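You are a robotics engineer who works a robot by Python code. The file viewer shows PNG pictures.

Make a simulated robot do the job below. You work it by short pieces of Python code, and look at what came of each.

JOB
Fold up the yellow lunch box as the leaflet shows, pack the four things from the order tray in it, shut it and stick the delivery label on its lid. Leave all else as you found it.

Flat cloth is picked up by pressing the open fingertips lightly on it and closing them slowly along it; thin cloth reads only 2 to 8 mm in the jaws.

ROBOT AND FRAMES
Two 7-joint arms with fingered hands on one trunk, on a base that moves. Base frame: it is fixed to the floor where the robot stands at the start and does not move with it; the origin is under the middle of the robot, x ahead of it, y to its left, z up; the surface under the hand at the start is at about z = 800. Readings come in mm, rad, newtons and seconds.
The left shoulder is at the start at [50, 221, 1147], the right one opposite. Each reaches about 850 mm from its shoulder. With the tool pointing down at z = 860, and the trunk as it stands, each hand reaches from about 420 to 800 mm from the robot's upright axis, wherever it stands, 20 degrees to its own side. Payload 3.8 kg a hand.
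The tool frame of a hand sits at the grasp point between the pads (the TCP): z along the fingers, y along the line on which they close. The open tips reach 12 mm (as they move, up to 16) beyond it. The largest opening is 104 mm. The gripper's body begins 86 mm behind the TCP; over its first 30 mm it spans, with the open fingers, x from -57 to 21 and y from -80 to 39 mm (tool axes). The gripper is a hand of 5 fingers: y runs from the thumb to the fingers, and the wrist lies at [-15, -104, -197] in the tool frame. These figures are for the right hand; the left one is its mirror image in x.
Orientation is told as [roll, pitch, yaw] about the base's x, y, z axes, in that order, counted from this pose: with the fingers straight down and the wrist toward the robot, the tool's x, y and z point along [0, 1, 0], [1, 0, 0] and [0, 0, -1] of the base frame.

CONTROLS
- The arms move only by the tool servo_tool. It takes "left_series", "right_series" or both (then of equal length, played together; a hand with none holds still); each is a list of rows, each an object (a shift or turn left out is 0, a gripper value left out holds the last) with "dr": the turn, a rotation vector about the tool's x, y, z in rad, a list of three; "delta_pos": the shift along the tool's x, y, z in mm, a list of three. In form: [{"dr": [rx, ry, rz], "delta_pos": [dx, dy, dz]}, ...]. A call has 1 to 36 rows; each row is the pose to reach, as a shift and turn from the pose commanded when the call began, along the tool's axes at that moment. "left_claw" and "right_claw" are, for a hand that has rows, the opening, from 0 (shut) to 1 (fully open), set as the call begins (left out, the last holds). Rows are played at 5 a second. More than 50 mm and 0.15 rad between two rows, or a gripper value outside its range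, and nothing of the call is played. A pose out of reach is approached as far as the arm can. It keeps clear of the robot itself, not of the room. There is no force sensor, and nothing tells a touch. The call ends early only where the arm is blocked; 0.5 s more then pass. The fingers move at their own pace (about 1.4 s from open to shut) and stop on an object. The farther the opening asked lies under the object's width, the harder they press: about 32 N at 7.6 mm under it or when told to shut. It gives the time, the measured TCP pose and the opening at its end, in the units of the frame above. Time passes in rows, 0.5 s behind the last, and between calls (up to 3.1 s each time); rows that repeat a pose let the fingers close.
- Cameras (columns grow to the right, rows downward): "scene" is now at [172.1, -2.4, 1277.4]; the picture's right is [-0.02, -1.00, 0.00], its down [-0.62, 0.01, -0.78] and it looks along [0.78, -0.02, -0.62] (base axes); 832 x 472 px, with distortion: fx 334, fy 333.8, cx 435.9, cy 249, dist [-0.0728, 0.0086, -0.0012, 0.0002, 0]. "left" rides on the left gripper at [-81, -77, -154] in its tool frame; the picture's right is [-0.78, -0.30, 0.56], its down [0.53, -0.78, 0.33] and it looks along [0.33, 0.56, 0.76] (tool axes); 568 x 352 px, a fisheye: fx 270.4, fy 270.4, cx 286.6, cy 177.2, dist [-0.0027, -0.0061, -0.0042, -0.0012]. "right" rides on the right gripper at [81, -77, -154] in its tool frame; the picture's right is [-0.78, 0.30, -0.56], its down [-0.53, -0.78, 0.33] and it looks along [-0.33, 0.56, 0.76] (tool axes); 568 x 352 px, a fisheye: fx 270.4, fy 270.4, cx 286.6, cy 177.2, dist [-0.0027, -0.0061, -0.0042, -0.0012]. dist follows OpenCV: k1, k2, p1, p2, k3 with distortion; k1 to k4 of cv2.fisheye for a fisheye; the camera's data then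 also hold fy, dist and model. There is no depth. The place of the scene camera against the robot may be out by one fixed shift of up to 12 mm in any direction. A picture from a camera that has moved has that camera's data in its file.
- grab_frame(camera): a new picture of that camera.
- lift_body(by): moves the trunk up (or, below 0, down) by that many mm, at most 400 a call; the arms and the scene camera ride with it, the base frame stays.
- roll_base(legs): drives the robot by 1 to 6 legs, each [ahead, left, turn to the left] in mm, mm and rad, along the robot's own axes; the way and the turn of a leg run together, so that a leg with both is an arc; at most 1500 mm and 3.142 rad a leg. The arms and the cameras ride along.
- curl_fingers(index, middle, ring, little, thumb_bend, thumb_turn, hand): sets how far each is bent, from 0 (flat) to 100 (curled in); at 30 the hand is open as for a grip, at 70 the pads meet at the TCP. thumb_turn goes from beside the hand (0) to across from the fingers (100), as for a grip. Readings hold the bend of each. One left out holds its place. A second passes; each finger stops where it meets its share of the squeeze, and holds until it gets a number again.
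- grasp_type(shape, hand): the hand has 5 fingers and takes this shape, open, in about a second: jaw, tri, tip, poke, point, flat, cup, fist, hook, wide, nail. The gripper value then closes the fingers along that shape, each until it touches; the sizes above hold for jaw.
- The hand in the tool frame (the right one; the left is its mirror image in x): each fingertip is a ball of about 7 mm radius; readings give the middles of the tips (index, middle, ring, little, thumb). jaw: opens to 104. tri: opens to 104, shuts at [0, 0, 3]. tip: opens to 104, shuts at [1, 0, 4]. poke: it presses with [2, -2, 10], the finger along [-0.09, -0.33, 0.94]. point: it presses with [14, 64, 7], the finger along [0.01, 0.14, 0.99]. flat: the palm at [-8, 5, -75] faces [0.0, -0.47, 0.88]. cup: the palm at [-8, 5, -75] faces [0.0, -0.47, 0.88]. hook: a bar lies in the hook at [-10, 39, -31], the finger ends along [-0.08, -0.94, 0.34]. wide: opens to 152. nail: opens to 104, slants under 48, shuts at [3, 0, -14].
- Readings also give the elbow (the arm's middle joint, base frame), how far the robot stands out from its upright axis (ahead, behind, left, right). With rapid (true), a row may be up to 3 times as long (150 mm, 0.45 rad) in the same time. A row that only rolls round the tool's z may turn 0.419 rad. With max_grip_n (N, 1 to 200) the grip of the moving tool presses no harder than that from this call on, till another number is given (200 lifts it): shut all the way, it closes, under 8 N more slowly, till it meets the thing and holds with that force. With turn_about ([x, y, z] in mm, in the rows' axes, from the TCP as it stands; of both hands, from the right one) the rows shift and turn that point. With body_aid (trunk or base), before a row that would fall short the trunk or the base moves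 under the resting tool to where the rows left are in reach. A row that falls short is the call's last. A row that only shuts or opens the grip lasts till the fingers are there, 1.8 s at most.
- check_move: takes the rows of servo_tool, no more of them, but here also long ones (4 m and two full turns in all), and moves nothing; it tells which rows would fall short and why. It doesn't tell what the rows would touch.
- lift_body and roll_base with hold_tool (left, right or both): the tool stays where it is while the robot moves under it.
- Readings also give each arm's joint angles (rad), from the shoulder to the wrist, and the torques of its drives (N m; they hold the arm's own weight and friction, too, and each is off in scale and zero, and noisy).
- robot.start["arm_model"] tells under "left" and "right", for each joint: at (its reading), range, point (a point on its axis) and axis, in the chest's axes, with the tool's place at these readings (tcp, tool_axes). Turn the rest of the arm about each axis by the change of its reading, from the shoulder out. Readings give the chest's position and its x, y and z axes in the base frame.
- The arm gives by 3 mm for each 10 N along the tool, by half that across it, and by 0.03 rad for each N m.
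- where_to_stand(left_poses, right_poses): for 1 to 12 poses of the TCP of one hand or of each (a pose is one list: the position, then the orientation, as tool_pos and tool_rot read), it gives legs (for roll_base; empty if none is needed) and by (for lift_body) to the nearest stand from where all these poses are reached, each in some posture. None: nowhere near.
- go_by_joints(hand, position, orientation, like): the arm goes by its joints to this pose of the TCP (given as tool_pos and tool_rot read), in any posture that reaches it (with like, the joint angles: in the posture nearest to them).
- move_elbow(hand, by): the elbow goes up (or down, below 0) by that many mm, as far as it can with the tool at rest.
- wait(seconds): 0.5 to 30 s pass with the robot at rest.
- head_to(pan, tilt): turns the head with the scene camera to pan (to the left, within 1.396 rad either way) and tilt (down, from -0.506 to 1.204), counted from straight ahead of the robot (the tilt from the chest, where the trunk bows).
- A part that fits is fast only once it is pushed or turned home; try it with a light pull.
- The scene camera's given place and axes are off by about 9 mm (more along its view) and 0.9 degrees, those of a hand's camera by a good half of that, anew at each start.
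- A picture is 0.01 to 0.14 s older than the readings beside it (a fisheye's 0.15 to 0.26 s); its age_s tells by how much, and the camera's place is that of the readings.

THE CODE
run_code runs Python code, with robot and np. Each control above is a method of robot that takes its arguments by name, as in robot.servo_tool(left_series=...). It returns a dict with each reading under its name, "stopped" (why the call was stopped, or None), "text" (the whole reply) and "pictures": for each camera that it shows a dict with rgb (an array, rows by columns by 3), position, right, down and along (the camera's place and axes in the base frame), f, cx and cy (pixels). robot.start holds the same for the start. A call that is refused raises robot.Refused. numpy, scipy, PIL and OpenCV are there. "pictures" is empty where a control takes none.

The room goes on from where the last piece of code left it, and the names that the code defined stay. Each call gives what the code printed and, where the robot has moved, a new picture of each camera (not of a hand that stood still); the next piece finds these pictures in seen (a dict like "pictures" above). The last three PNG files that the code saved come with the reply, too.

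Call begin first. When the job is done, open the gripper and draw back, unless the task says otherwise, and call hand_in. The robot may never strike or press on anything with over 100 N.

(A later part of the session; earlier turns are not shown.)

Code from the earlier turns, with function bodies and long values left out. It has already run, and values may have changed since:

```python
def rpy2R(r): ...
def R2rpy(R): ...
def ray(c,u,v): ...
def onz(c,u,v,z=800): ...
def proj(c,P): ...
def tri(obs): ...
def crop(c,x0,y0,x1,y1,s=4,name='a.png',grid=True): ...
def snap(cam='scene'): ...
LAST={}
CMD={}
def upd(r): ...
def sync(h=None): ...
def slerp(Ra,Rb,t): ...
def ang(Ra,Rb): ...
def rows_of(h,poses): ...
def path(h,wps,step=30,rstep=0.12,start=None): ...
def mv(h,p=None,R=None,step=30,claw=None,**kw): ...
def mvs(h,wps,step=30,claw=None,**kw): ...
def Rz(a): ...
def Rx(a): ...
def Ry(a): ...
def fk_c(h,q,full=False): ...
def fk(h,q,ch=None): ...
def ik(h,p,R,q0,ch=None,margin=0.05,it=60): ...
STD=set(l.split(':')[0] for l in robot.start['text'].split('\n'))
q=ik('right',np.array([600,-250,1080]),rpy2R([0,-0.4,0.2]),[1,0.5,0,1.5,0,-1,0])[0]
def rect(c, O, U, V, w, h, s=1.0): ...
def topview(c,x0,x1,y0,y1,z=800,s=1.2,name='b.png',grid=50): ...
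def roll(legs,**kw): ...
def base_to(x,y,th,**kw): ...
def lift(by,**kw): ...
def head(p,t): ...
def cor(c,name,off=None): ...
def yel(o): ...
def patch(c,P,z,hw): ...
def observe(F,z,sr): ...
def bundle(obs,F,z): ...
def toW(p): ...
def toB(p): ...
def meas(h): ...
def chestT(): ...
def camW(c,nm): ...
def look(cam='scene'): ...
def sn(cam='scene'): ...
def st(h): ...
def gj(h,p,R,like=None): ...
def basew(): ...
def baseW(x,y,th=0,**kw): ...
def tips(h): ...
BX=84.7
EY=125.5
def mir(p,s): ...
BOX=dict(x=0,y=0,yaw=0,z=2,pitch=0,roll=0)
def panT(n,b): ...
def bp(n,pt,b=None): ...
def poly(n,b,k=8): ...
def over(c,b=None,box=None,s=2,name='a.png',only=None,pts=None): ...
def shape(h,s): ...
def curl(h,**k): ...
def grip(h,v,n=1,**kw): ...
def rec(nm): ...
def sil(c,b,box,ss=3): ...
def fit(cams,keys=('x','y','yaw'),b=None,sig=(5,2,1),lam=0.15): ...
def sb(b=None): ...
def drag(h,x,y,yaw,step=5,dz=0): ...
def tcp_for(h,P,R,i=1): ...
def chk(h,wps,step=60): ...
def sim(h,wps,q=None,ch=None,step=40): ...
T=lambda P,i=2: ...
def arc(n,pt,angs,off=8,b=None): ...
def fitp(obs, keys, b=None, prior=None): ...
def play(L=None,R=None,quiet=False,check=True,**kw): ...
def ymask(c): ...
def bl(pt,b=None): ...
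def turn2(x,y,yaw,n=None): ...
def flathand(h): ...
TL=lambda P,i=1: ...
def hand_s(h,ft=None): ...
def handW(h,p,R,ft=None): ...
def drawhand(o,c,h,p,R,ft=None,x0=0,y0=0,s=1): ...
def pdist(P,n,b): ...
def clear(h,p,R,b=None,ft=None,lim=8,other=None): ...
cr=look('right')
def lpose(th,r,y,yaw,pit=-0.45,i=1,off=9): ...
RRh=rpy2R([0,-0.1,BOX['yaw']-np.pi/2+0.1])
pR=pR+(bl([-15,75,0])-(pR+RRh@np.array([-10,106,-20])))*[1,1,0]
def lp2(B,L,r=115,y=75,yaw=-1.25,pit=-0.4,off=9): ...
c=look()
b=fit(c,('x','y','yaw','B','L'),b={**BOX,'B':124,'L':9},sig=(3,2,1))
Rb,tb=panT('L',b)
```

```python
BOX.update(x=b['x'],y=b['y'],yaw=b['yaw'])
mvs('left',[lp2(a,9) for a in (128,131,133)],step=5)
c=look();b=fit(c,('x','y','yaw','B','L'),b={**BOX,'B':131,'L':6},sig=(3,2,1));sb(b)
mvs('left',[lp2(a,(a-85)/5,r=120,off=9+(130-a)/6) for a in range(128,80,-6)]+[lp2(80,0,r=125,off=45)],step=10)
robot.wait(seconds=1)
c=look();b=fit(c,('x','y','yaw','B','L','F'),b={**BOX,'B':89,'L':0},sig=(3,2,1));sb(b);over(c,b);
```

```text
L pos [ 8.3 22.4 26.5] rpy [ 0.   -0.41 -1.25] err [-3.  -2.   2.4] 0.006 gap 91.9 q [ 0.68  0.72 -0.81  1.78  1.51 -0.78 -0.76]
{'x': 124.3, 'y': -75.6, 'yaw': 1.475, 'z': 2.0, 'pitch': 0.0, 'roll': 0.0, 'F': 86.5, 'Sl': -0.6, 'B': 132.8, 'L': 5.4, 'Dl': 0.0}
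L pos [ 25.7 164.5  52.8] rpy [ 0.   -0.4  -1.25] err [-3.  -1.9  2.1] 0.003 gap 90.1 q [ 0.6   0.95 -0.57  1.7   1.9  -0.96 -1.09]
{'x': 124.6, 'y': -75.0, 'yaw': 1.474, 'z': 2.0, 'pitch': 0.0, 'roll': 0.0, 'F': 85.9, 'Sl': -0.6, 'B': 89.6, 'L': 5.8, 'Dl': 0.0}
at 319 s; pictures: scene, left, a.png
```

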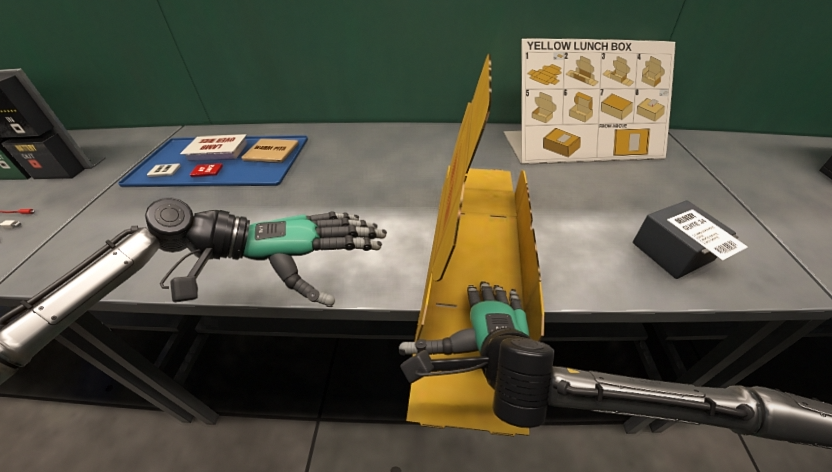

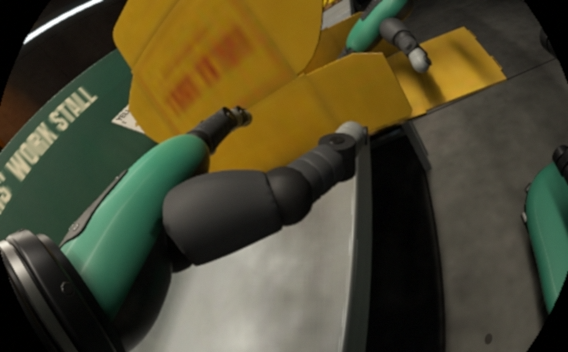

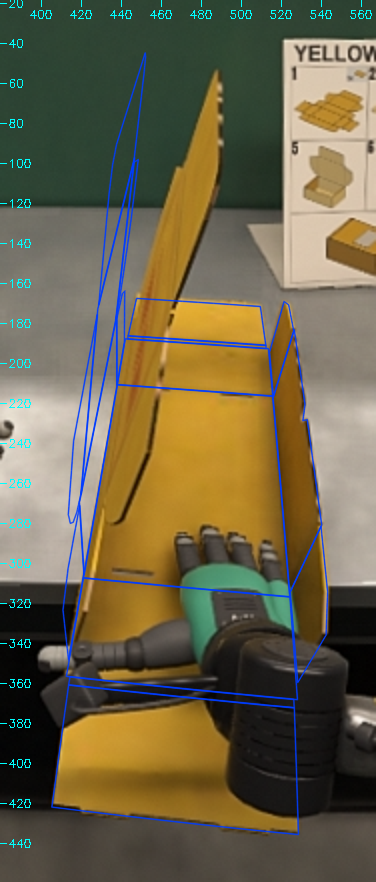

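```python
c=look();b=fit(c,('x','y','yaw','B','L','F'),b={**BOX,'B':102,'L':3},sig=(3,2,1));sb(b);over(c,b,s=3);print(clear('right',*meas('right'),b,lim=6))
```

```text
{'x': 124.5, 'y': -75.5, 'yaw': 1.475, 'z': 2.0, 'pitch': 0.0, 'roll': 0.0, 'F': 86.3, 'Sl': -0.6, 'B': 101.5, 'L': 2.2, 'Dl': 0.0}
{'base:Itip': 1, 'base:M': 5, 'base:Mtip': -2, 'base:Rtip': 1, 'table:Itip': 3, 'table:Mtip': 0, 'table:Rtip': 3}
at 319 s; pictures: a.png
```

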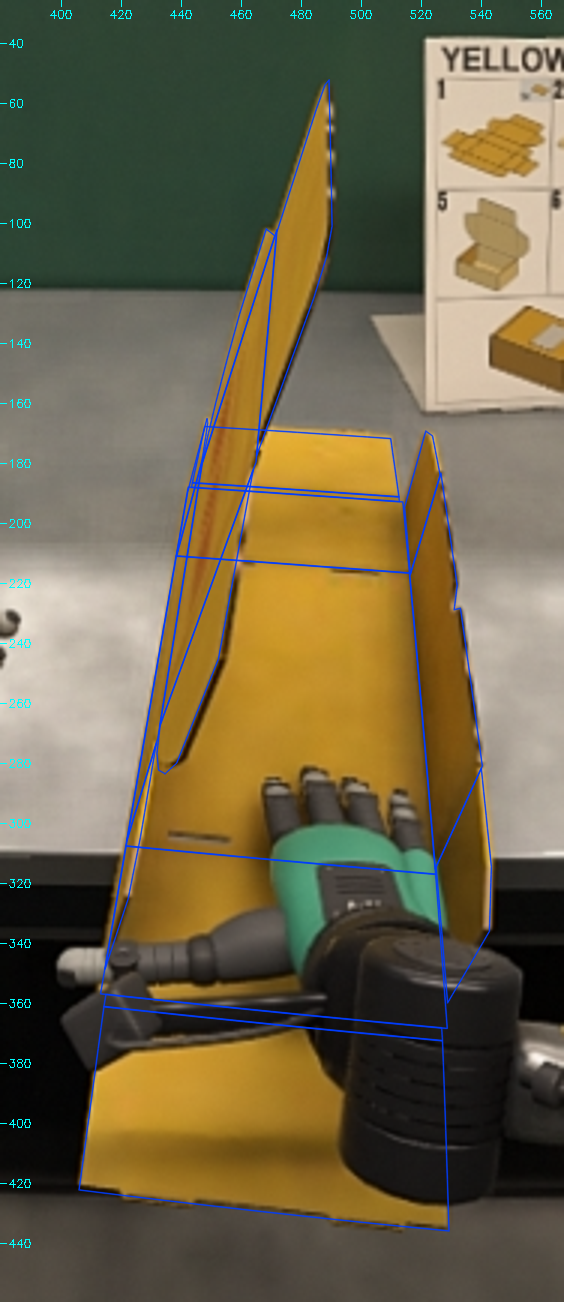

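```python
BOX.update(b)
mv('left',[-20,220,330],rpy2R([0,-0.4,-1.2]),quiet=True)
shape('left','jaw');grip('left',0.7,2);print(LAST['left_fingertips'])
def lp3(B,L,r=305,y=60,off=8,pit=None):
    R=rpy2R([0,-0.45,-1.35]);return tcp_for('left',bp('T',[BX+r,y,off],{**BOX,'B':B,'L':L,'T':L/4}),R,1),R
p,R=lp3(101.5,2,off=25)
w=[([-10,150,440],R),(p+[0,-5,90],R),(p,R,20)]
for p_,R_ in path('left',w,25):
    d=clear('left',p_,R_,lim=4)
    if d: print(p_.round(),d)
for B,L in[(95,-2),(85,-6),(75,-10)]: print(clear('left',*lp3(B,L),{**BOX,'B':B,'L':L,'T':L/4},lim=4))
print(chk('left',w+[lp3(85,-6),lp3(72,-10)]))
```

```text
[[-6.5, 42.7, 4.2], [10.9, 43.2, 3.3], [26.8, 44.3, 0.0], [41.8, 42.0, -11.9], [-0.1, -44.3, 2.9]]
[ 44. -42. 295.] {'T:R': 4, 'T:L': -3, 'T:Ltip': -5}
[ 44. -41. 277.] {'T:I': -1, 'T:R': -5, 'T:L': -7, 'T:Ltip': -2}
{'T:I': -7, 'T:M': -1, 'T:Mtip': 1, 'T:R': -8, 'T:Rtip': -5, 'T:Ltip': 0}
{'T:I': 2, 'T:Mtip': 1, 'T:R': -3, 'T:Rtip': -4, 'T:L': -1, 'T:Ltip': -3}
{'T:Mtip': 1, 'T:R': 2, 'T:Rtip': -2, 'T:L': -7, 'T:Ltip': -7}
every row is in reach [17 rows]
at 325 s; pictures: scene, left
```

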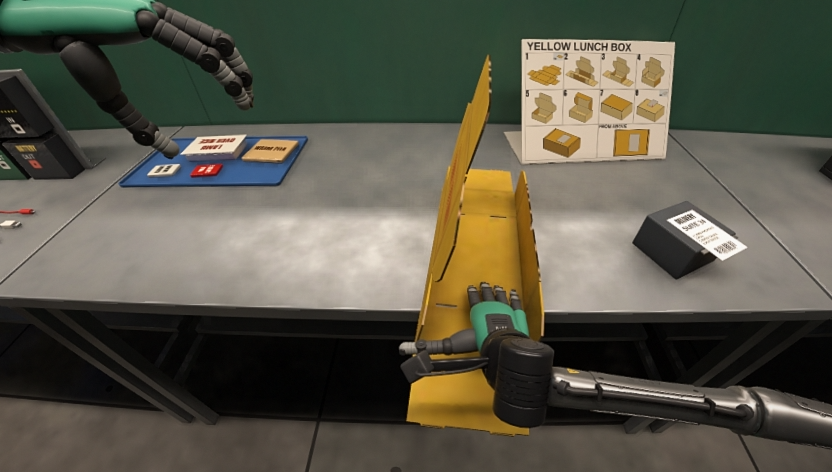

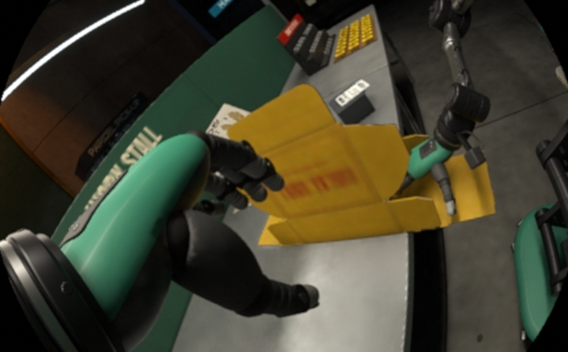

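```python
def lp3(B,L,r=308,y=70,off=10,pit=None):
    R=rpy2R([0,-0.15-(100-B)*0.006,-1.55]);return tcp_for('left',bp('T',[BX+r,y,off],{**BOX,'B':B,'L':L,'T':L/4}),R,1),R
p,R=lp3(101.5,2,off=32)
w=[([-10,150,420],R),(p+[0,-8,80],R),(p,R,20)]
for p_,R_ in path('left',w,25):
    d=clear('left',p_,R_,lim=4)
    if d: print(p_.round(),d)
mvs('left',w)
mvs('left',[lp3(100,0),lp3(93,-3),lp3(85,-6),lp3(77,-8)],step=12)
c=look();b=fit(c,('x','y','yaw','B','L'),b={**BOX,'B':77,'L':-8},sig=(5,3,2,1));sb(b);over(c,b,name='b.png')
mvs('left',[lp3(85,-5,off=12),lp3(92,0,off=20),lp3(96,0,off=35)],step=12)
c=look();b=fit(c,('x','y','yaw','B','L'),b={**BOX,'B':92,'L':0},sig=(5,3,2,1));sb(b);over(c,b);
```

```text
[ 41. -41. 292.] {'T:L': 3}
L pos [ 40.  -43.1 294. ] rpy [-0.   -0.14 -1.55] err [-1.5 -1.7  2.5] 0.003 gap 71.4 q [ 1.52  0.34 -0.9   1.4   1.68 -1.45 -0.54]
L pos [ 57.2 145.7 287.7] rpy [ 0.   -0.29 -1.55] err [-2.6 -2.5  0.4] 0.004 gap 71.4 q [ 1.35  0.72 -0.68  1.4   1.94 -1.58 -0.87]
{'x': 124.9, 'y': -75.7, 'yaw': 1.471, 'z': 2.0, 'pitch': 0.0, 'roll': 0.0, 'F': 86.3, 'Sl': -0.6, 'B': 73.0, 'L': -2.5, 'Dl': 0.0}
L pos [ 44.   -9.7 300.4] rpy [ 0.01 -0.17 -1.55] err [-0.7 -1.4 -0. ] 0.005 gap 71.4 q [ 1.5   0.42 -0.86  1.43  1.74 -1.47 -0.58]
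{'x': 124.9, 'y': -75.5, 'yaw': 1.472, 'z': 2.0, 'pitch': 0.0, 'roll': 0.0, 'F': 86.3, 'Sl': -0.6, 'B': 90.4, 'L': -1.5, 'Dl': 0.0}
at 337 s; pictures: scene, left, b.png, a.png
```

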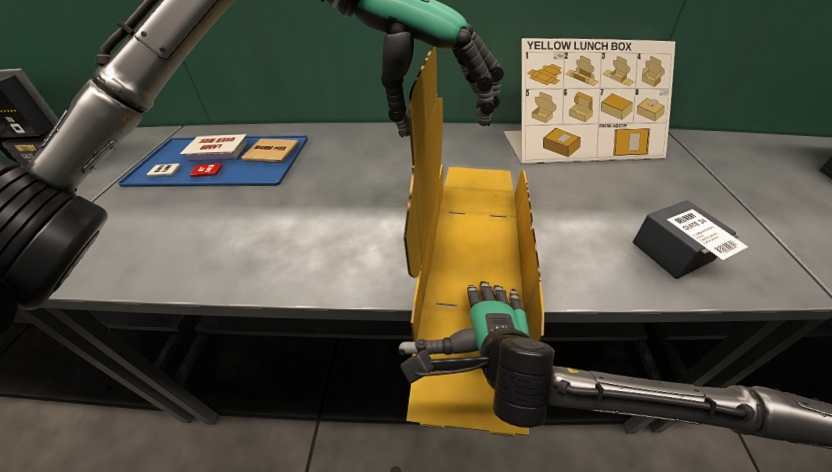

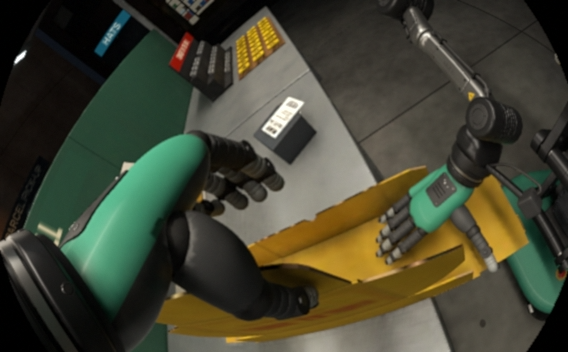

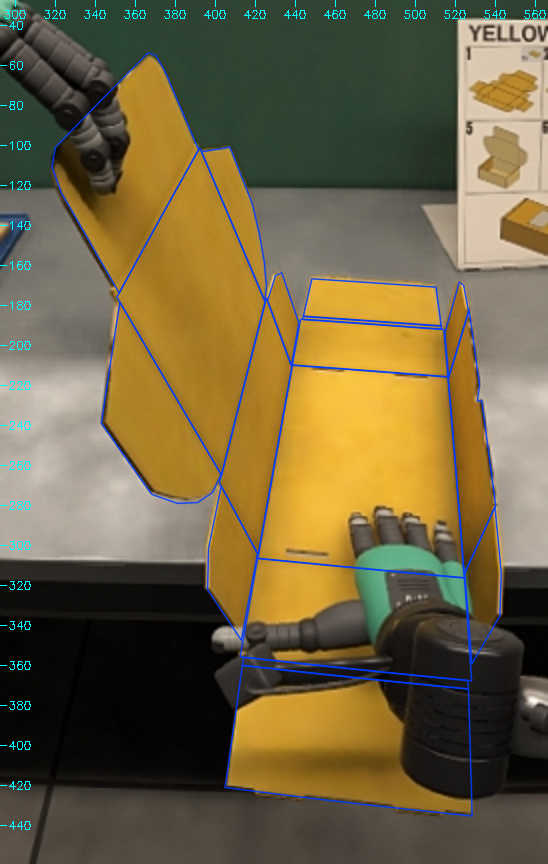

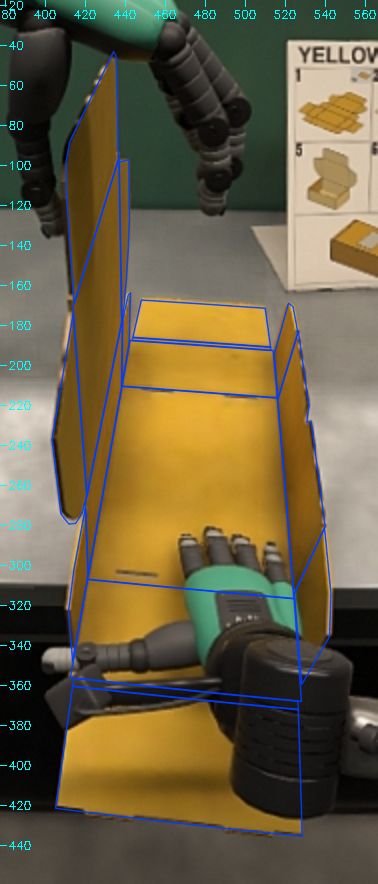

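```python
BOX.update(b)
mvs('left',[(CMD['left'][0]+[0,18,0],None,10),(CMD['left'][0]+[0,18,100],None,25),([-30,230,380],rpy2R([0,-0.35,-1.0])),([-60,260,150],rpy2R([0,-0.4,-0.7]))])
flathand('left')
p=CMD['right'][0]
w=[(p+[0,0,20],None,10),(p+[-10,-8,60],None,15),(p+[0,-30,150],None,25),([60,-170,170],rpy2R([0,0,0.9]))]
def pathclear(h,w,b=None,lim=4,ft=None,step=15,other=None):
    out={}
    for p_,R_ in path(h,w,step):
        for k,v in clear(h,p_,R_,b,ft,lim,other).items(): out[k]=min(out.get(k,99),v)
    return out
print(pathclear('right',w))
mvs('right',w)
shape('right','jaw');grip('right',0.6,2)
c=look();BOX.update(fit(c,('x','y','yaw','B','L','F'),sig=(3,2,1)));sb();over(c);
```

```text
L pos [-59.4 259.8 150.9] rpy [ 0.  -0.4 -0.7] err [ 0.6 -0.2  0.9] 0.005 gap 71.4 q [ 0.89  1.9  -1.06  2.34  2.34 -0.23 -0.87]
{'base:I': 4, 'base:Itip': -3, 'base:M': 2, 'base:Mtip': -6, 'base:R': 3, 'base:Rtip': -4, 'table:Itip': -1, 'table:Mtip': -4, 'table:Rtip': -2}
R pos [  61.5 -171.2  171.2] rpy [0.  0.  0.9] err [ 1.5 -1.2  1.2] 0.003 gap 158.2 q [ 1.3   0.98 -1.    1.78  1.51 -1.2  -0.18]
{'x': 111.0, 'y': -76.6, 'yaw': 1.471, 'z': 2.0, 'pitch': 0.0, 'roll': 0.0, 'F': 86.2, 'Sl': -0.6, 'B': 90.2, 'L': -1.2, 'Dl': 0.0}
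at 351 s; pictures: scene, right, left, a.png
```

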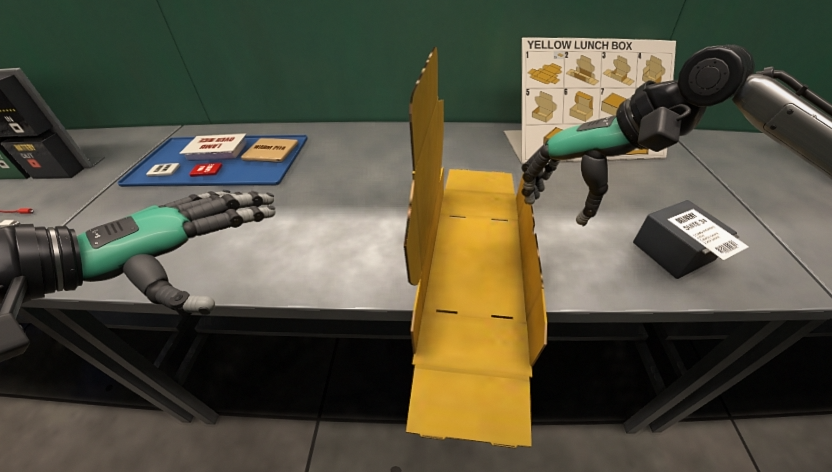

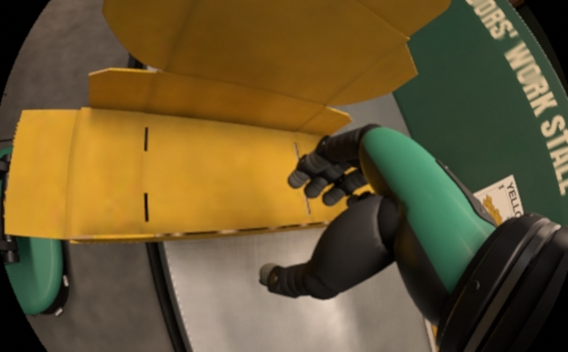

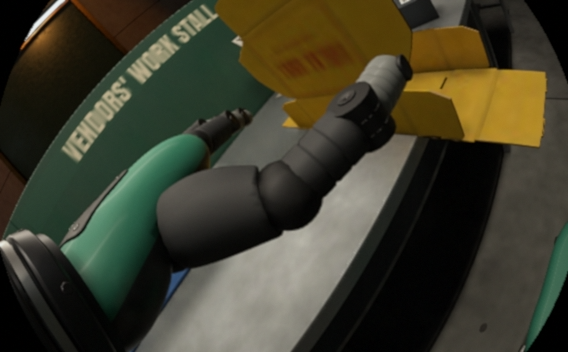

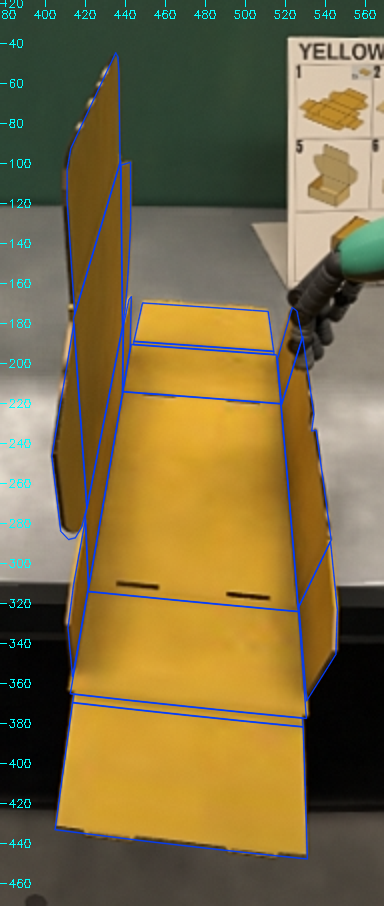

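```python
curl('left',thumb_turn=25,thumb_bend=75)
RR=rpy2R([0,0,0.8]);P=bl([0,-15,0])
w=[([P[0],P[1],150],RR),([P[0],P[1],20],RR,20),([P[0],P[1],10],RR,5)]
print(pathclear('right',w,lim=6))
mvs('right',w);print(tips('right')[:,2])
def touch(h,n,pt,R,b,i=1,side=-1,gap=0,far=40):
    # tool pose whose nearest sphere just touches panel n; tip i aimed at pt on the panel
    Rp,tp=panT(n,b);nn=Rp[:,2]*side;base=tcp_for(h,bp(n,[pt[0],pt[1],-1],b),R,i);S,N=hand_s(h)
    for d in np.arange(far,0,-0.5):
        P=S[:,:3]@R.T+base+nn*d
        dd=pdist(P,n,b)-S[:,3]
        if dd.min()<=0: break
    return base+nn*(d+gap),R,N[int(dd.argmin())]
def earplan(h,n,x,r,angs,Rf,gap0=15):
    out=[];s=1 if n[-1]=='l' else -1
    for a in angs:
        b={**BOX,n:a};p,R,nm=touch(h,n,(x,s*(EY+r)),Rf(a),b);out.append((p,R))
        o='right' if h=='left' else 'left'
        print(a,nm,{k:v for k,v in clear(h,p,R,b,lim=4,other=(o,*meas(o))).items() if not k.startswith(n)})
    return out
Rf=lambda a: rpy2R([0,-0.4,np.interp(a,[0,60,130],[-1.0,-0.5,-0.05])])
E=earplan('left','EBl',BX+38,55,[0,15,30,45,60,75,90,105,118,128],Rf)
print(chk('left',[(E[0][0]+[0,30,0],E[0][1])]+E))
```

```text
{'base:Itip': -3, 'base:Mtip': -2, 'base:Ttip': -3, 'table:Itip': -1, 'table:Mtip': 0, 'table:Ttip': -1, 'base:Rtip': 1, 'table:Rtip': 3}
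R pos [127.3 -79.7  14.2] rpy [-0.   -0.01  0.8 ] err [ 1.4 -1.6  4.2] 0.007 gap 60.8 q [ 1.19  0.6  -1.2   1.4   1.19 -0.9  -0.09]
[10.706 11.07  14.945 26.314 10.263]
0 Itip {}
15 Itip {}
30 Mtip {}
45 Mtip {}
60 Mtip {}
75 Mtip {}
90 Mtip {}
105 Mtip {}
118 Rtip {}
128 Rtip {}
every row is in reach [14 rows]
at 355 s; pictures: scene, right, left
```

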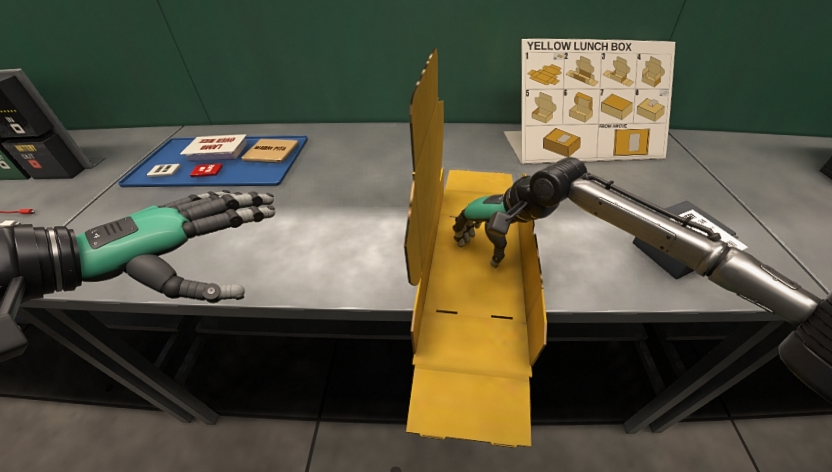

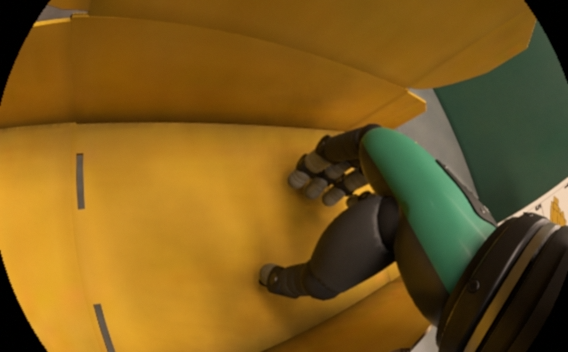

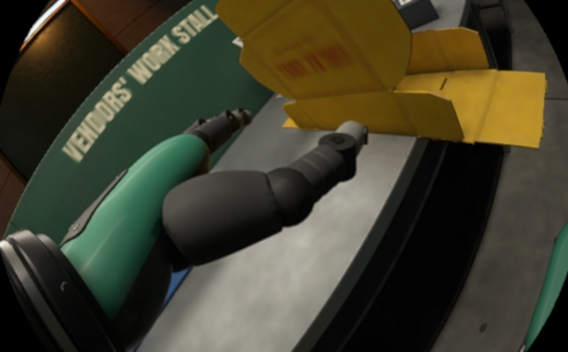

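```python
mv('right',[P[0],P[1],8],RR,quiet=True)
w=[(E[0][0]+[-10,70,30],E[0][1]),(E[0][0]+[0,20,0],E[0][1],20)];print(pathclear('left',w))
mvs('left',w,quiet=True)
mvs('left',E[:6],step=8)
c=look();b=fit(c,('x','y','yaw','B'),b={**BOX,'EBl':70},sig=(3,2,1));sb(b);over(c,b,s=3,box=[350,150,570,460]);
```

```text
{}
L pos [-122.6   -6.8  -16.8] rpy [ 0.   -0.41 -0.4 ] err [-2.5 -3.6  3.1] 0.015 gap 90.3 q [ 0.95  0.75 -1.78  2.3   2.73  1.26 -1.61]
{'x': 110.2, 'y': -84.1, 'yaw': 1.506, 'z': 2.0, 'pitch': 0.0, 'roll': 0.0, 'F': 86.2, 'Sl': -0.6, 'B': 92.8, 'L': -1.2, 'Dl': 0.0, 'EBl': 70.0}
at 363 s; pictures: scene, left, a.png
```

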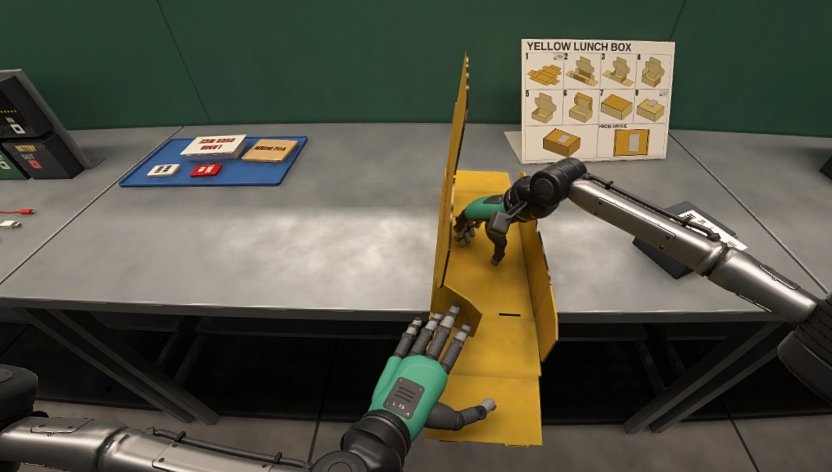

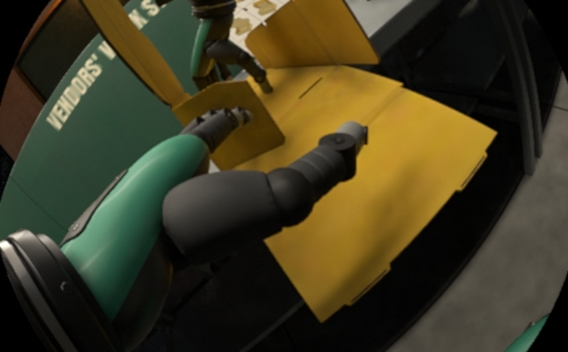

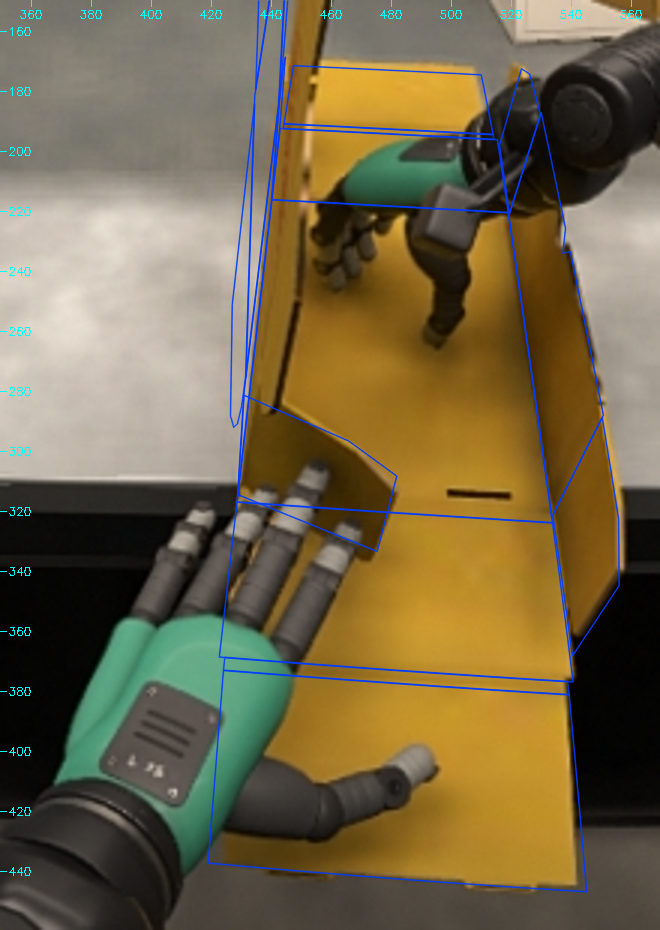

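```python
BOX.update(x=b['x'],y=b['y'],yaw=b['yaw'],B=92)
Rf=lambda a: rpy2R([0,-0.35,np.interp(a,[0,60,130],[-1.0,-0.45,-0.15])])
E=earplan('left','EBl',BX+38,58,[78,90,105,118,128],Rf)
mvs('left',E,step=8)
c=look();b=fit(c,('x','y','yaw','B'),b={**BOX,'EBl':125},sig=(3,2,1));sb(b);over(c,b,s=3,box=[380,220,570,400],name='b.png');
mvs('left',E[::-1]+[(E[0][0]+[-30,0,0],E[0][1])],step=10)
c=look();b=fit(c,('x','y','yaw','B'),b={**b,'EBl':90},sig=(3,2,1));sb(b);over(c,b,s=3,box=[380,220,570,400]);
```

```text
78 Mtip {'Il:T': 2, 'Il:Ttip': -1}
90 Mtip {'Il:T': 2, 'Il:Ttip': -1}
105 Mtip {'Ul:Ttip': 2, 'Il:T': 2, 'Il:Ttip': -2}
118 Rtip {'Sl:T': 3, 'Sl:Ttip': -2, 'Ul:T': 2, 'Ul:Ttip': -2, 'Il:T': 2, 'Il:Ttip': 2}
128 Rtip {'Sl:T': 2, 'Sl:Ttip': -2, 'Ul:T': 3}
L pos [-87.  -48.2 -27.7] rpy [ 0.   -0.36 -0.16] err [-2.6 -3.8  1.8] 0.006 gap 90.2 q [ 0.78  0.45 -1.55  2.08  2.8   1.48 -1.7 ]
{'x': 115.2, 'y': -83.4, 'yaw': 1.519, 'z': 2.0, 'pitch': 0.0, 'roll': 0.0, 'F': 86.2, 'Sl': -0.6, 'B': 89.7, 'L': -1.2, 'Dl': 0.0, 'EBl': 125.0}
L pos [-158.3  -24.6  -27.5] rpy [ 0.   -0.35 -0.37] err [-0.1 -2.4  2. ] 0.007 gap 90.2 q [ 0.66  0.67 -1.61  2.3   2.67  1.33 -1.78]
{'x': 113.5, 'y': -83.2, 'yaw': 1.519, 'z': 2.0, 'pitch': 0.0, 'roll': 0.0, 'F': 86.2, 'Sl': -0.6, 'B': 89.5, 'L': -1.2, 'Dl': 0.0, 'EBl': 90.0}
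at 370 s; pictures: scene, left, b.png, a.png
```

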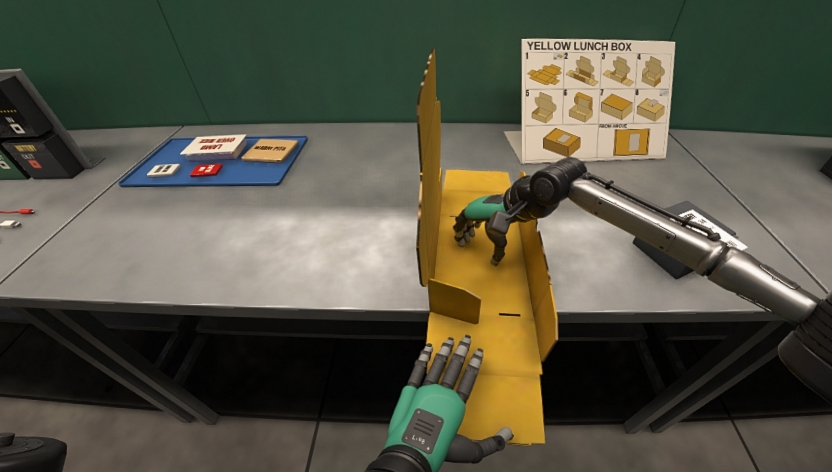

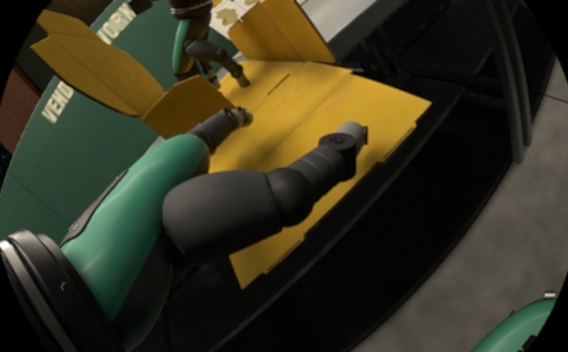

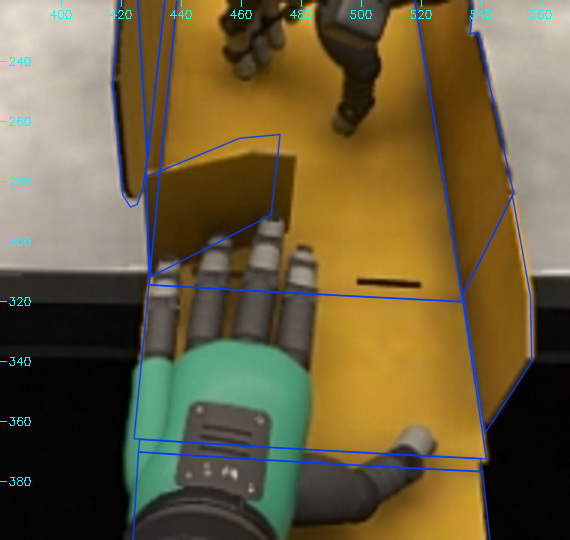

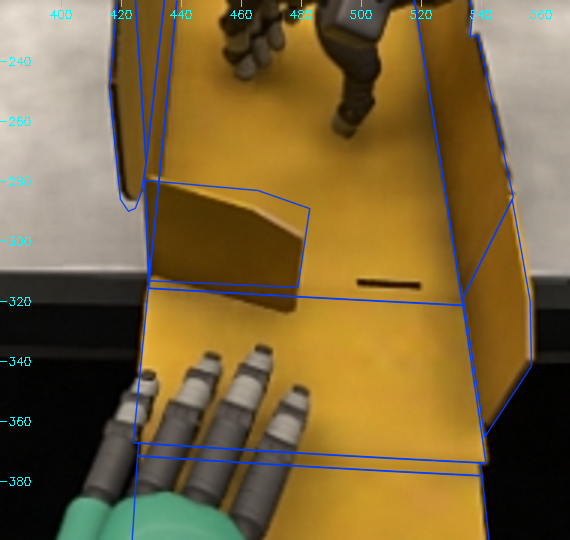

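```python
BOX.update(b);BOX.update(fitp([(c,'EBl',(BX+3,206),(478,323.5)),(c,'EBl',(156,206),(481,298.5))],['EBl']));sb()
Rf=lambda a: rpy2R([0,-0.35,np.interp(a,[0,60,130],[-1.0,-0.45,-0.2])])
E=earplan('left','EBl',BX+42,58,[78,90,105,118,126,132],Rf)
mvs('left',E,step=8)
c=look();b=fit(c,('x','y','yaw','B'),b={**BOX,'EBl':123},sig=(3,2,1));sb(b);over(c,b,s=3,box=[380,220,570,400],name='b.png');
mvs('left',E[::-1]+[(E[0][0]+[-20,0,0],E[0][1])],step=10)
c=look();b=fit(c,('x','y','yaw','B'),b={**b,'EBl':87},sig=(3,2,1));sb(b);over(c,b,s=3,box=[380,220,570,400]);
```

```text
res [-0.3  0.5  0.7 -0.4]
{'x': 113.5, 'y': -83.2, 'yaw': 1.519, 'z': 2.0, 'pitch': 0.0, 'roll': 0.0, 'F': 86.2, 'Sl': -0.6, 'B': 89.5, 'L': -1.2, 'Dl': 0.0, 'EBl': 77.9}
78 Mtip {}
90 Mtip {}
105 Rtip {}
118 Rtip {}
126 Rtip {'B:Ltip': 3}
132 Ltip {'B:Ltip': 2}
L pos [-81.7 -44.7  -9. ] rpy [ 0.   -0.35 -0.2 ] err [-1.9 -2.8  1.4] 0.004 gap 90.2 q [ 0.7   0.48 -1.43  2.13  2.81  1.43 -1.83]
{'x': 117.1, 'y': -84.0, 'yaw': 1.519, 'z': 2.0, 'pitch': 0.0, 'roll': 0.0, 'F': 86.2, 'Sl': -0.6, 'B': 87.6, 'L': -1.2, 'Dl': 0.0, 'EBl': 123.0}
L pos [-142.2  -24.2   -9.9] rpy [ 0.   -0.35 -0.39] err [-1.5 -3.9  0.5] 0.003 gap 90.2 q [ 0.66  0.68 -1.52  2.33  2.75  1.3  -1.86]
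{'x': 112.7, 'y': -83.2, 'yaw': 1.518, 'z': 2.0, 'pitch': 0.0, 'roll': 0.0, 'F': 86.2, 'Sl': -0.6, 'B': 85.8, 'L': -1.2, 'Dl': 0.0, 'EBl': 87.0}
at 376 s; pictures: scene, left, b.png, a.png
```

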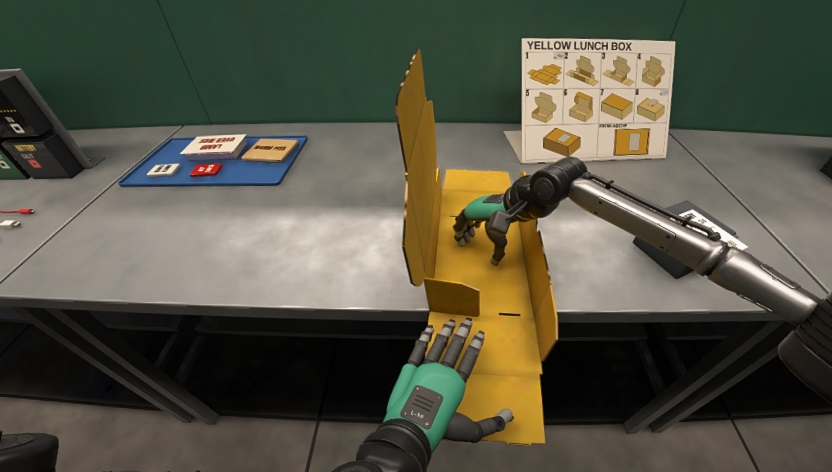

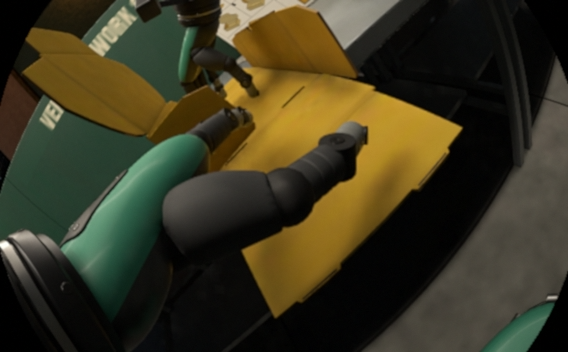

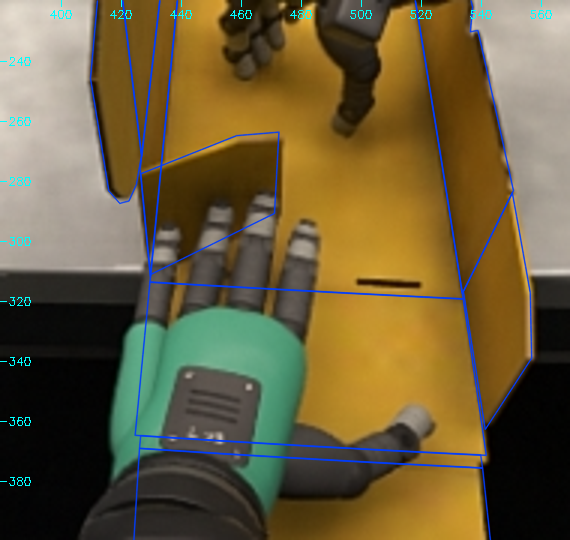

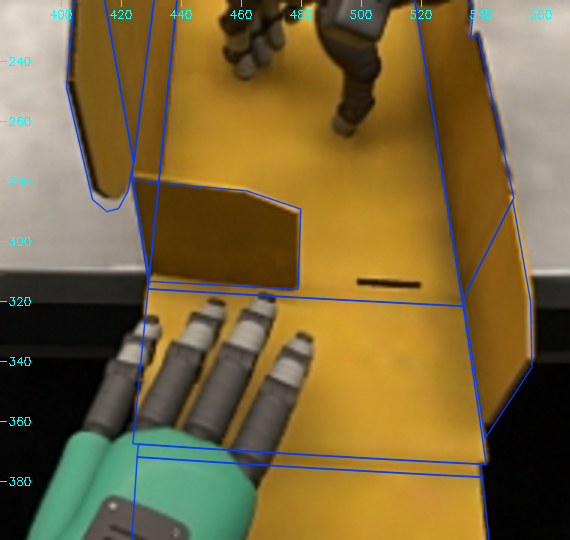

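```python
BOX.update(b);BOX['EBl']=87
w=[(CMD['left'][0]+[-30,0,30],None,15),(CMD['left'][0]+[-10,180,90],rpy2R([0,-0.35,-0.6])),([0,330,160],rpy2R([0,-0.2,-0.5]))]
print(pathclear('left',w));mvs('left',w)
q=ik('left',*CMD['left'],[0.7,0.6,0,1.8,0.8,-1.3,0])[0];print(q)
gj('left',[20,340,200],rpy2R([0,-0.1,-0.4]),q)
mv('right',CMD['right'][0]+[0,0,130],None,step=15)
grip('right',0.5)
c=look();BOX.update(fit(c,('x','y','yaw','B','F'),sig=(3,2,1)));sb()
P=bp('F',[-BX-48,20,-1]);RR=rpy2R([0,0,BOX['yaw']])
w=[([P[0],P[1],140],RR),(P,RR,20)];print(pathclear('right',w));mvs('right',w)
grip('right',0,2)
drag('right',105,-60,1.0,step=8)
c=look();b=fit(c,sig=(9,5,2,1));sb(b);over(c,b);
```

```text
{}
Traceback (most recent call last):
  File "code62", line 4, in <module>
    print(pathclear('left',w));mvs('left',w)
                               ~~~^^^^^^^^^^
  File "code4", line 58, in mvs
    return play(**{h[0].upper():s},**kw)
  File "code34", line 12, in play
    if 'every row is in reach' not in t: raise RuntimeError(f'PRECHECK [{n} rows] '+'\n'.join(l for l in t.split('\n') if 'fingertips' not in l))
                                         ^^^^^^^^^^^^^^^^^^^^^^^^^^^^^^^^^^^^^^^^^^^^^^^^^^^^^^^^^^^^^^^^^^^^^^^^^^^^^^^^^^^^^^^^^^^^^^^^^^^^^^^^
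RuntimeError: PRECHECK [19 rows] left hand would fall short: row 4, 5, 6, 7, 8, 9, 10, 11, 12, 13, 14, 15, 16, 17, 18, 19 (row 4: joint 4 at its end (1 is at the shoulder); short by 8.0 mm and 0.0 rad; another posture of the arm reaches the last pose; with body_aid the robot looks for a place from which the rows are in reach)
at 376 s; pictures: scene
```

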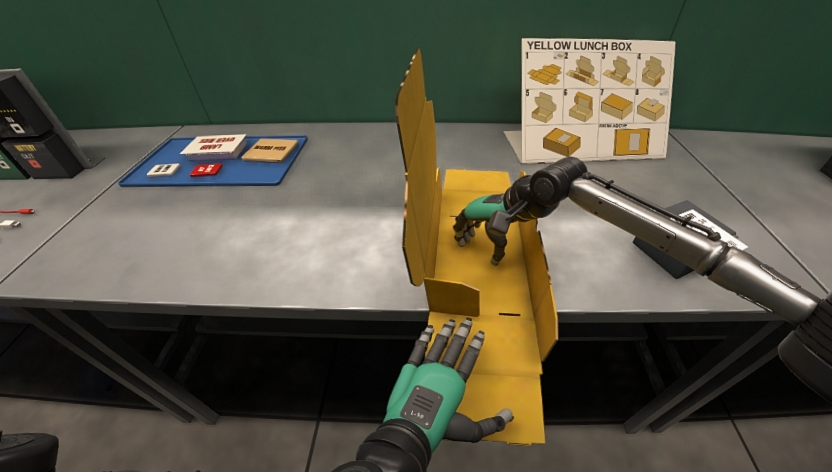

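```python
def TP(h,P,rpy,i=1,step=None):
    R=rpy2R(rpy);o=(tcp_for(h,P,R,i),R)
    return o+(step,) if step else o
print(tips('left')[1])
w=[TP('left',[-45,-30,45],[0,-0.35,-0.7],step=12),TP('left',[-50,80,45],[0,-0.35,-0.95]),TP('left',[40,220,80],[0,-0.3,-0.9]),TP('left',[100,300,120],[0,-0.25,-0.8])]
print(pathclear('left',w),chk('left',w));mvs('left',w)
q=ik('left',*CMD['left'],[0.7,0.6,0,1.8,0.8,-1.3,0])[0];print(q)
```

```text
[-52.807 -49.582  45.022]
{} every row is in reach [12 rows]
left hand out of reach, approached as far as the arm can: row 3 (row 3: joint 5 at its end (1 is at the shoulder); short by 8.0 mm and 0.052 rad)
STOPPED None
L pos [-133.7    1.7   -8.9] rpy [-0.   -0.36 -0.56] err [-158.3 -360.8  -83.6] 0.262 gap 90.2 q [ 0.91  0.88 -1.68  2.38  2.86  1.05 -1.8 ]
Traceback (most recent call last):
  File "code63", line 7, in <module>
    print(pathclear('left',w),chk('left',w));mvs('left',w)
                                             ~~~^^^^^^^^^^
  File "code4", line 58, in mvs
    return play(**{h[0].upper():s},**kw)
  File "code34", line 13, in play
    return _play(L,R,quiet,**kw)
  File "code7", line 54, in play
    raise RuntimeError('move cut short')
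RuntimeError: move cut short
at 377 s; pictures: scene, left
```

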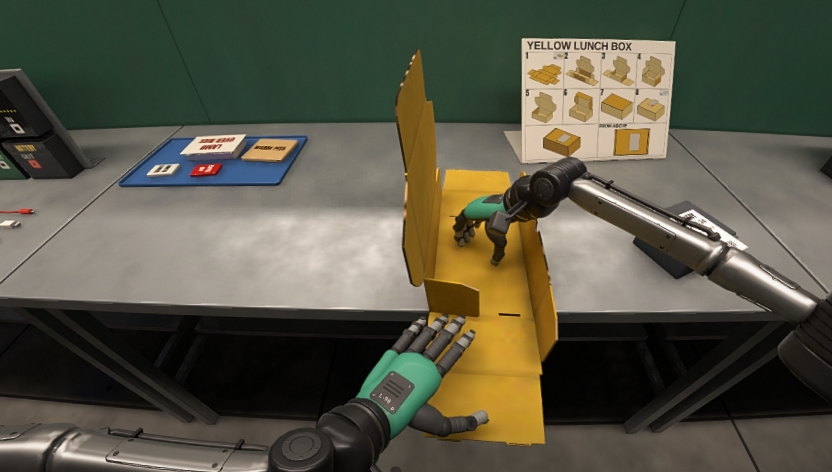

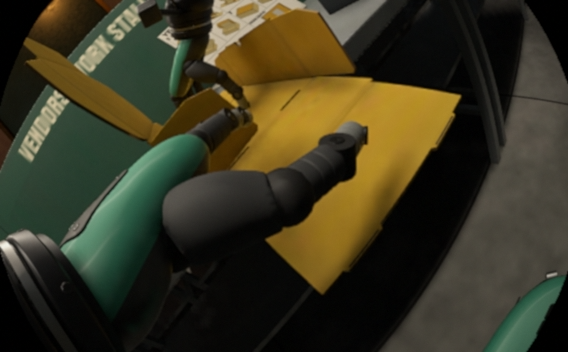

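```python
print(toW(LAST['left_elbow']))
r=upd(robot.move_elbow(hand='left',by=50));print([l for l in r['text'].split('\n') if l.split(':')[0] not in STD],st('left'),toW(LAST['left_elbow']))
sync('left')
w=[TP('left',[-50,20,45],[0,-0.35,-0.75],step=10),TP('left',[-50,80,45],[0,-0.35,-0.95],step=12)]
print(pathclear('left',w),chk('left',w));mvs('left',w)
```

```text
[-283.815  428.196  196.4  ]
['left hand out of reach, approached as far as the arm can: row 1'] L pos [-132.2    0.5   -8.1] rpy [-0.   -0.36 -0.56] err [ 1.5 -1.2  0.8] 0.004 gap 90.2 q [ 1.06  0.86 -1.82  2.38  2.86  1.08 -1.7 ] [-261.744  419.436  212.2  ]
{} every row is in reach [15 rows]
L pos [-114.8  150.1   -6.8] rpy [-0.   -0.35 -0.95] err [-2.5  1.1  3. ] 0.001 gap 90.2 q [ 1.79  1.43 -2.41  2.27  2.88  0.04 -1.83]
at 381 s; pictures: scene, left
```

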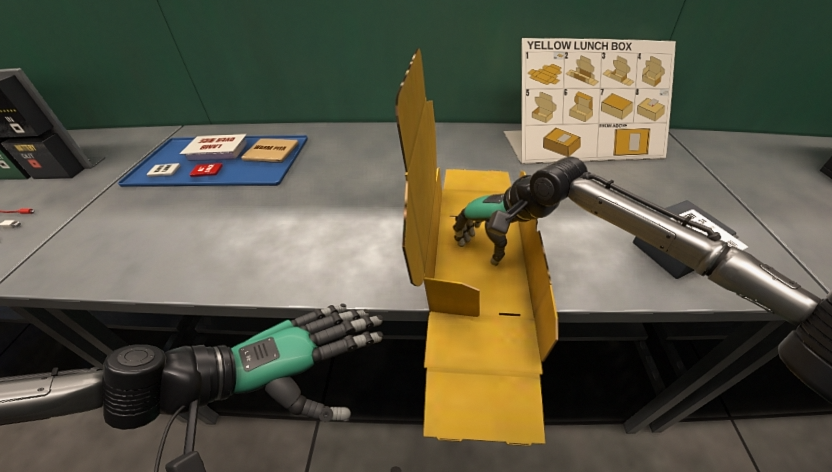

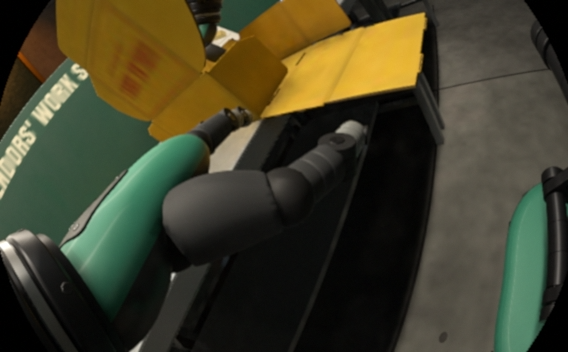

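```python
w=[TP('left',[20,200,80],[0,-0.3,-0.9],step=15),TP('left',[100,290,130],[0,-0.2,-0.8],step=20)]
print(pathclear('left',w),chk('left',w));mvs('left',w)
q=ik('left',np.array([20,350,160]),rpy2R([0,-0.1,-0.4]),[0.7,0.6,0,1.8,0.8,-1.3,0])[0];print(q)
gj('left',[20,350,160],rpy2R([0,-0.1,-0.4]),q)
```

```text
{} every row is in reach [17 rows]
left hand out of reach, approached as far as the arm can: row 2 (row 2: joint 3, 5 at its end (1 is at the shoulder); short by 8.0 mm and 0.0 rad)
STOPPED None
L pos [-102.7  168.1   -4.9] rpy [ 0.   -0.34 -0.94] err [-125.8 -186.   -94.5] 0.204 gap 90.2 q [ 1.98  1.44 -2.58  2.24  2.88 -0.01 -1.8 ]
Traceback (most recent call last):
  File "code65", line 3, in <module>
    print(pathclear('left',w),chk('left',w));mvs('left',w)
                                             ~~~^^^^^^^^^^
  File "code4", line 58, in mvs
    return play(**{h[0].upper():s},**kw)
  File "code34", line 13, in play
    return _play(L,R,quiet,**kw)
  File "code7", line 54, in play
    raise RuntimeError('move cut short')
RuntimeError: move cut short
at 381 s; pictures: scene, left
```

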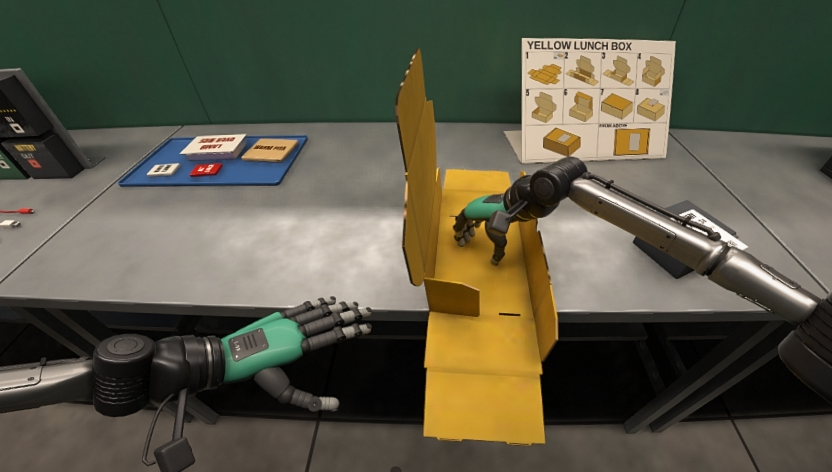

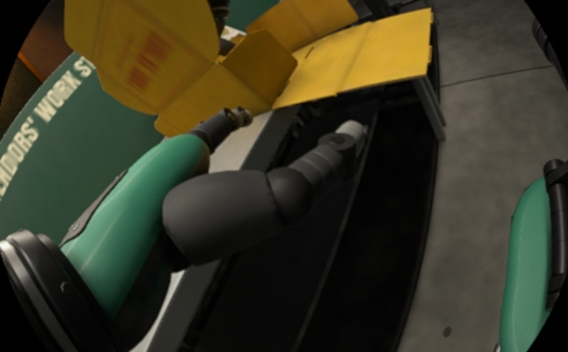

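```python
mv('right',CMD['right'][0]+[0,0,130],None,step=15)
grip('right',0.5)
c=look();BOX.update(fit(c,('x','y','yaw','B','F'),sig=(3,2,1)));sb()
P=bp('F',[-BX-48,20,-1]);RR=rpy2R([0,0,BOX['yaw']])
w=[([P[0],P[1],140],RR),(P,RR,20)];print(pathclear('right',w));mvs('right',w)
grip('right',0,2)
drag('right',110,-60,1.0,step=8)
c=look();b=fit(c,sig=(9,5,2,1));sb(b);over(c,b);
```

```text
R pos [126.7 -76.9 136. ] rpy [0.  0.  0.8] err [ 0.8  1.2 -2. ] 0.004 gap 61.2 q [ 1.36  0.62 -1.13  1.5   1.28 -1.13 -0.01]
{'x': 111.8, 'y': -82.4, 'yaw': 1.52, 'z': 2.0, 'pitch': 0.0, 'roll': 0.0, 'F': 85.6, 'Sl': -0.6, 'B': 85.9, 'L': -1.2, 'Dl': 0.0, 'EBl': 87.0}
{}
R pos [  87.  -171.1   50.1] rpy [-0.   -0.01  1.52] err [-0.3 -0.4  0.3] 0.006 gap 51.6 q [ 1.18  0.71 -1.02  1.27  1.72 -1.32 -1.14]
R pos [  45.4 -125.    49.8] rpy [ 0.01 -0.    1.  ] err [ 0.5 -0.6  0. ] 0.008 gap 0.0 q [ 1.1   0.89 -1.09  1.77  1.37 -0.99 -0.27]
{'x': 116.4, 'y': -79.9, 'yaw': 0.871, 'z': 2.0, 'pitch': 0.0, 'roll': 0.0, 'F': 85.6, 'Sl': -0.6, 'B': 85.9, 'L': -1.2, 'Dl': 0.0, 'EBl': 87.0}
at 394 s; pictures: scene, right, a.png
```

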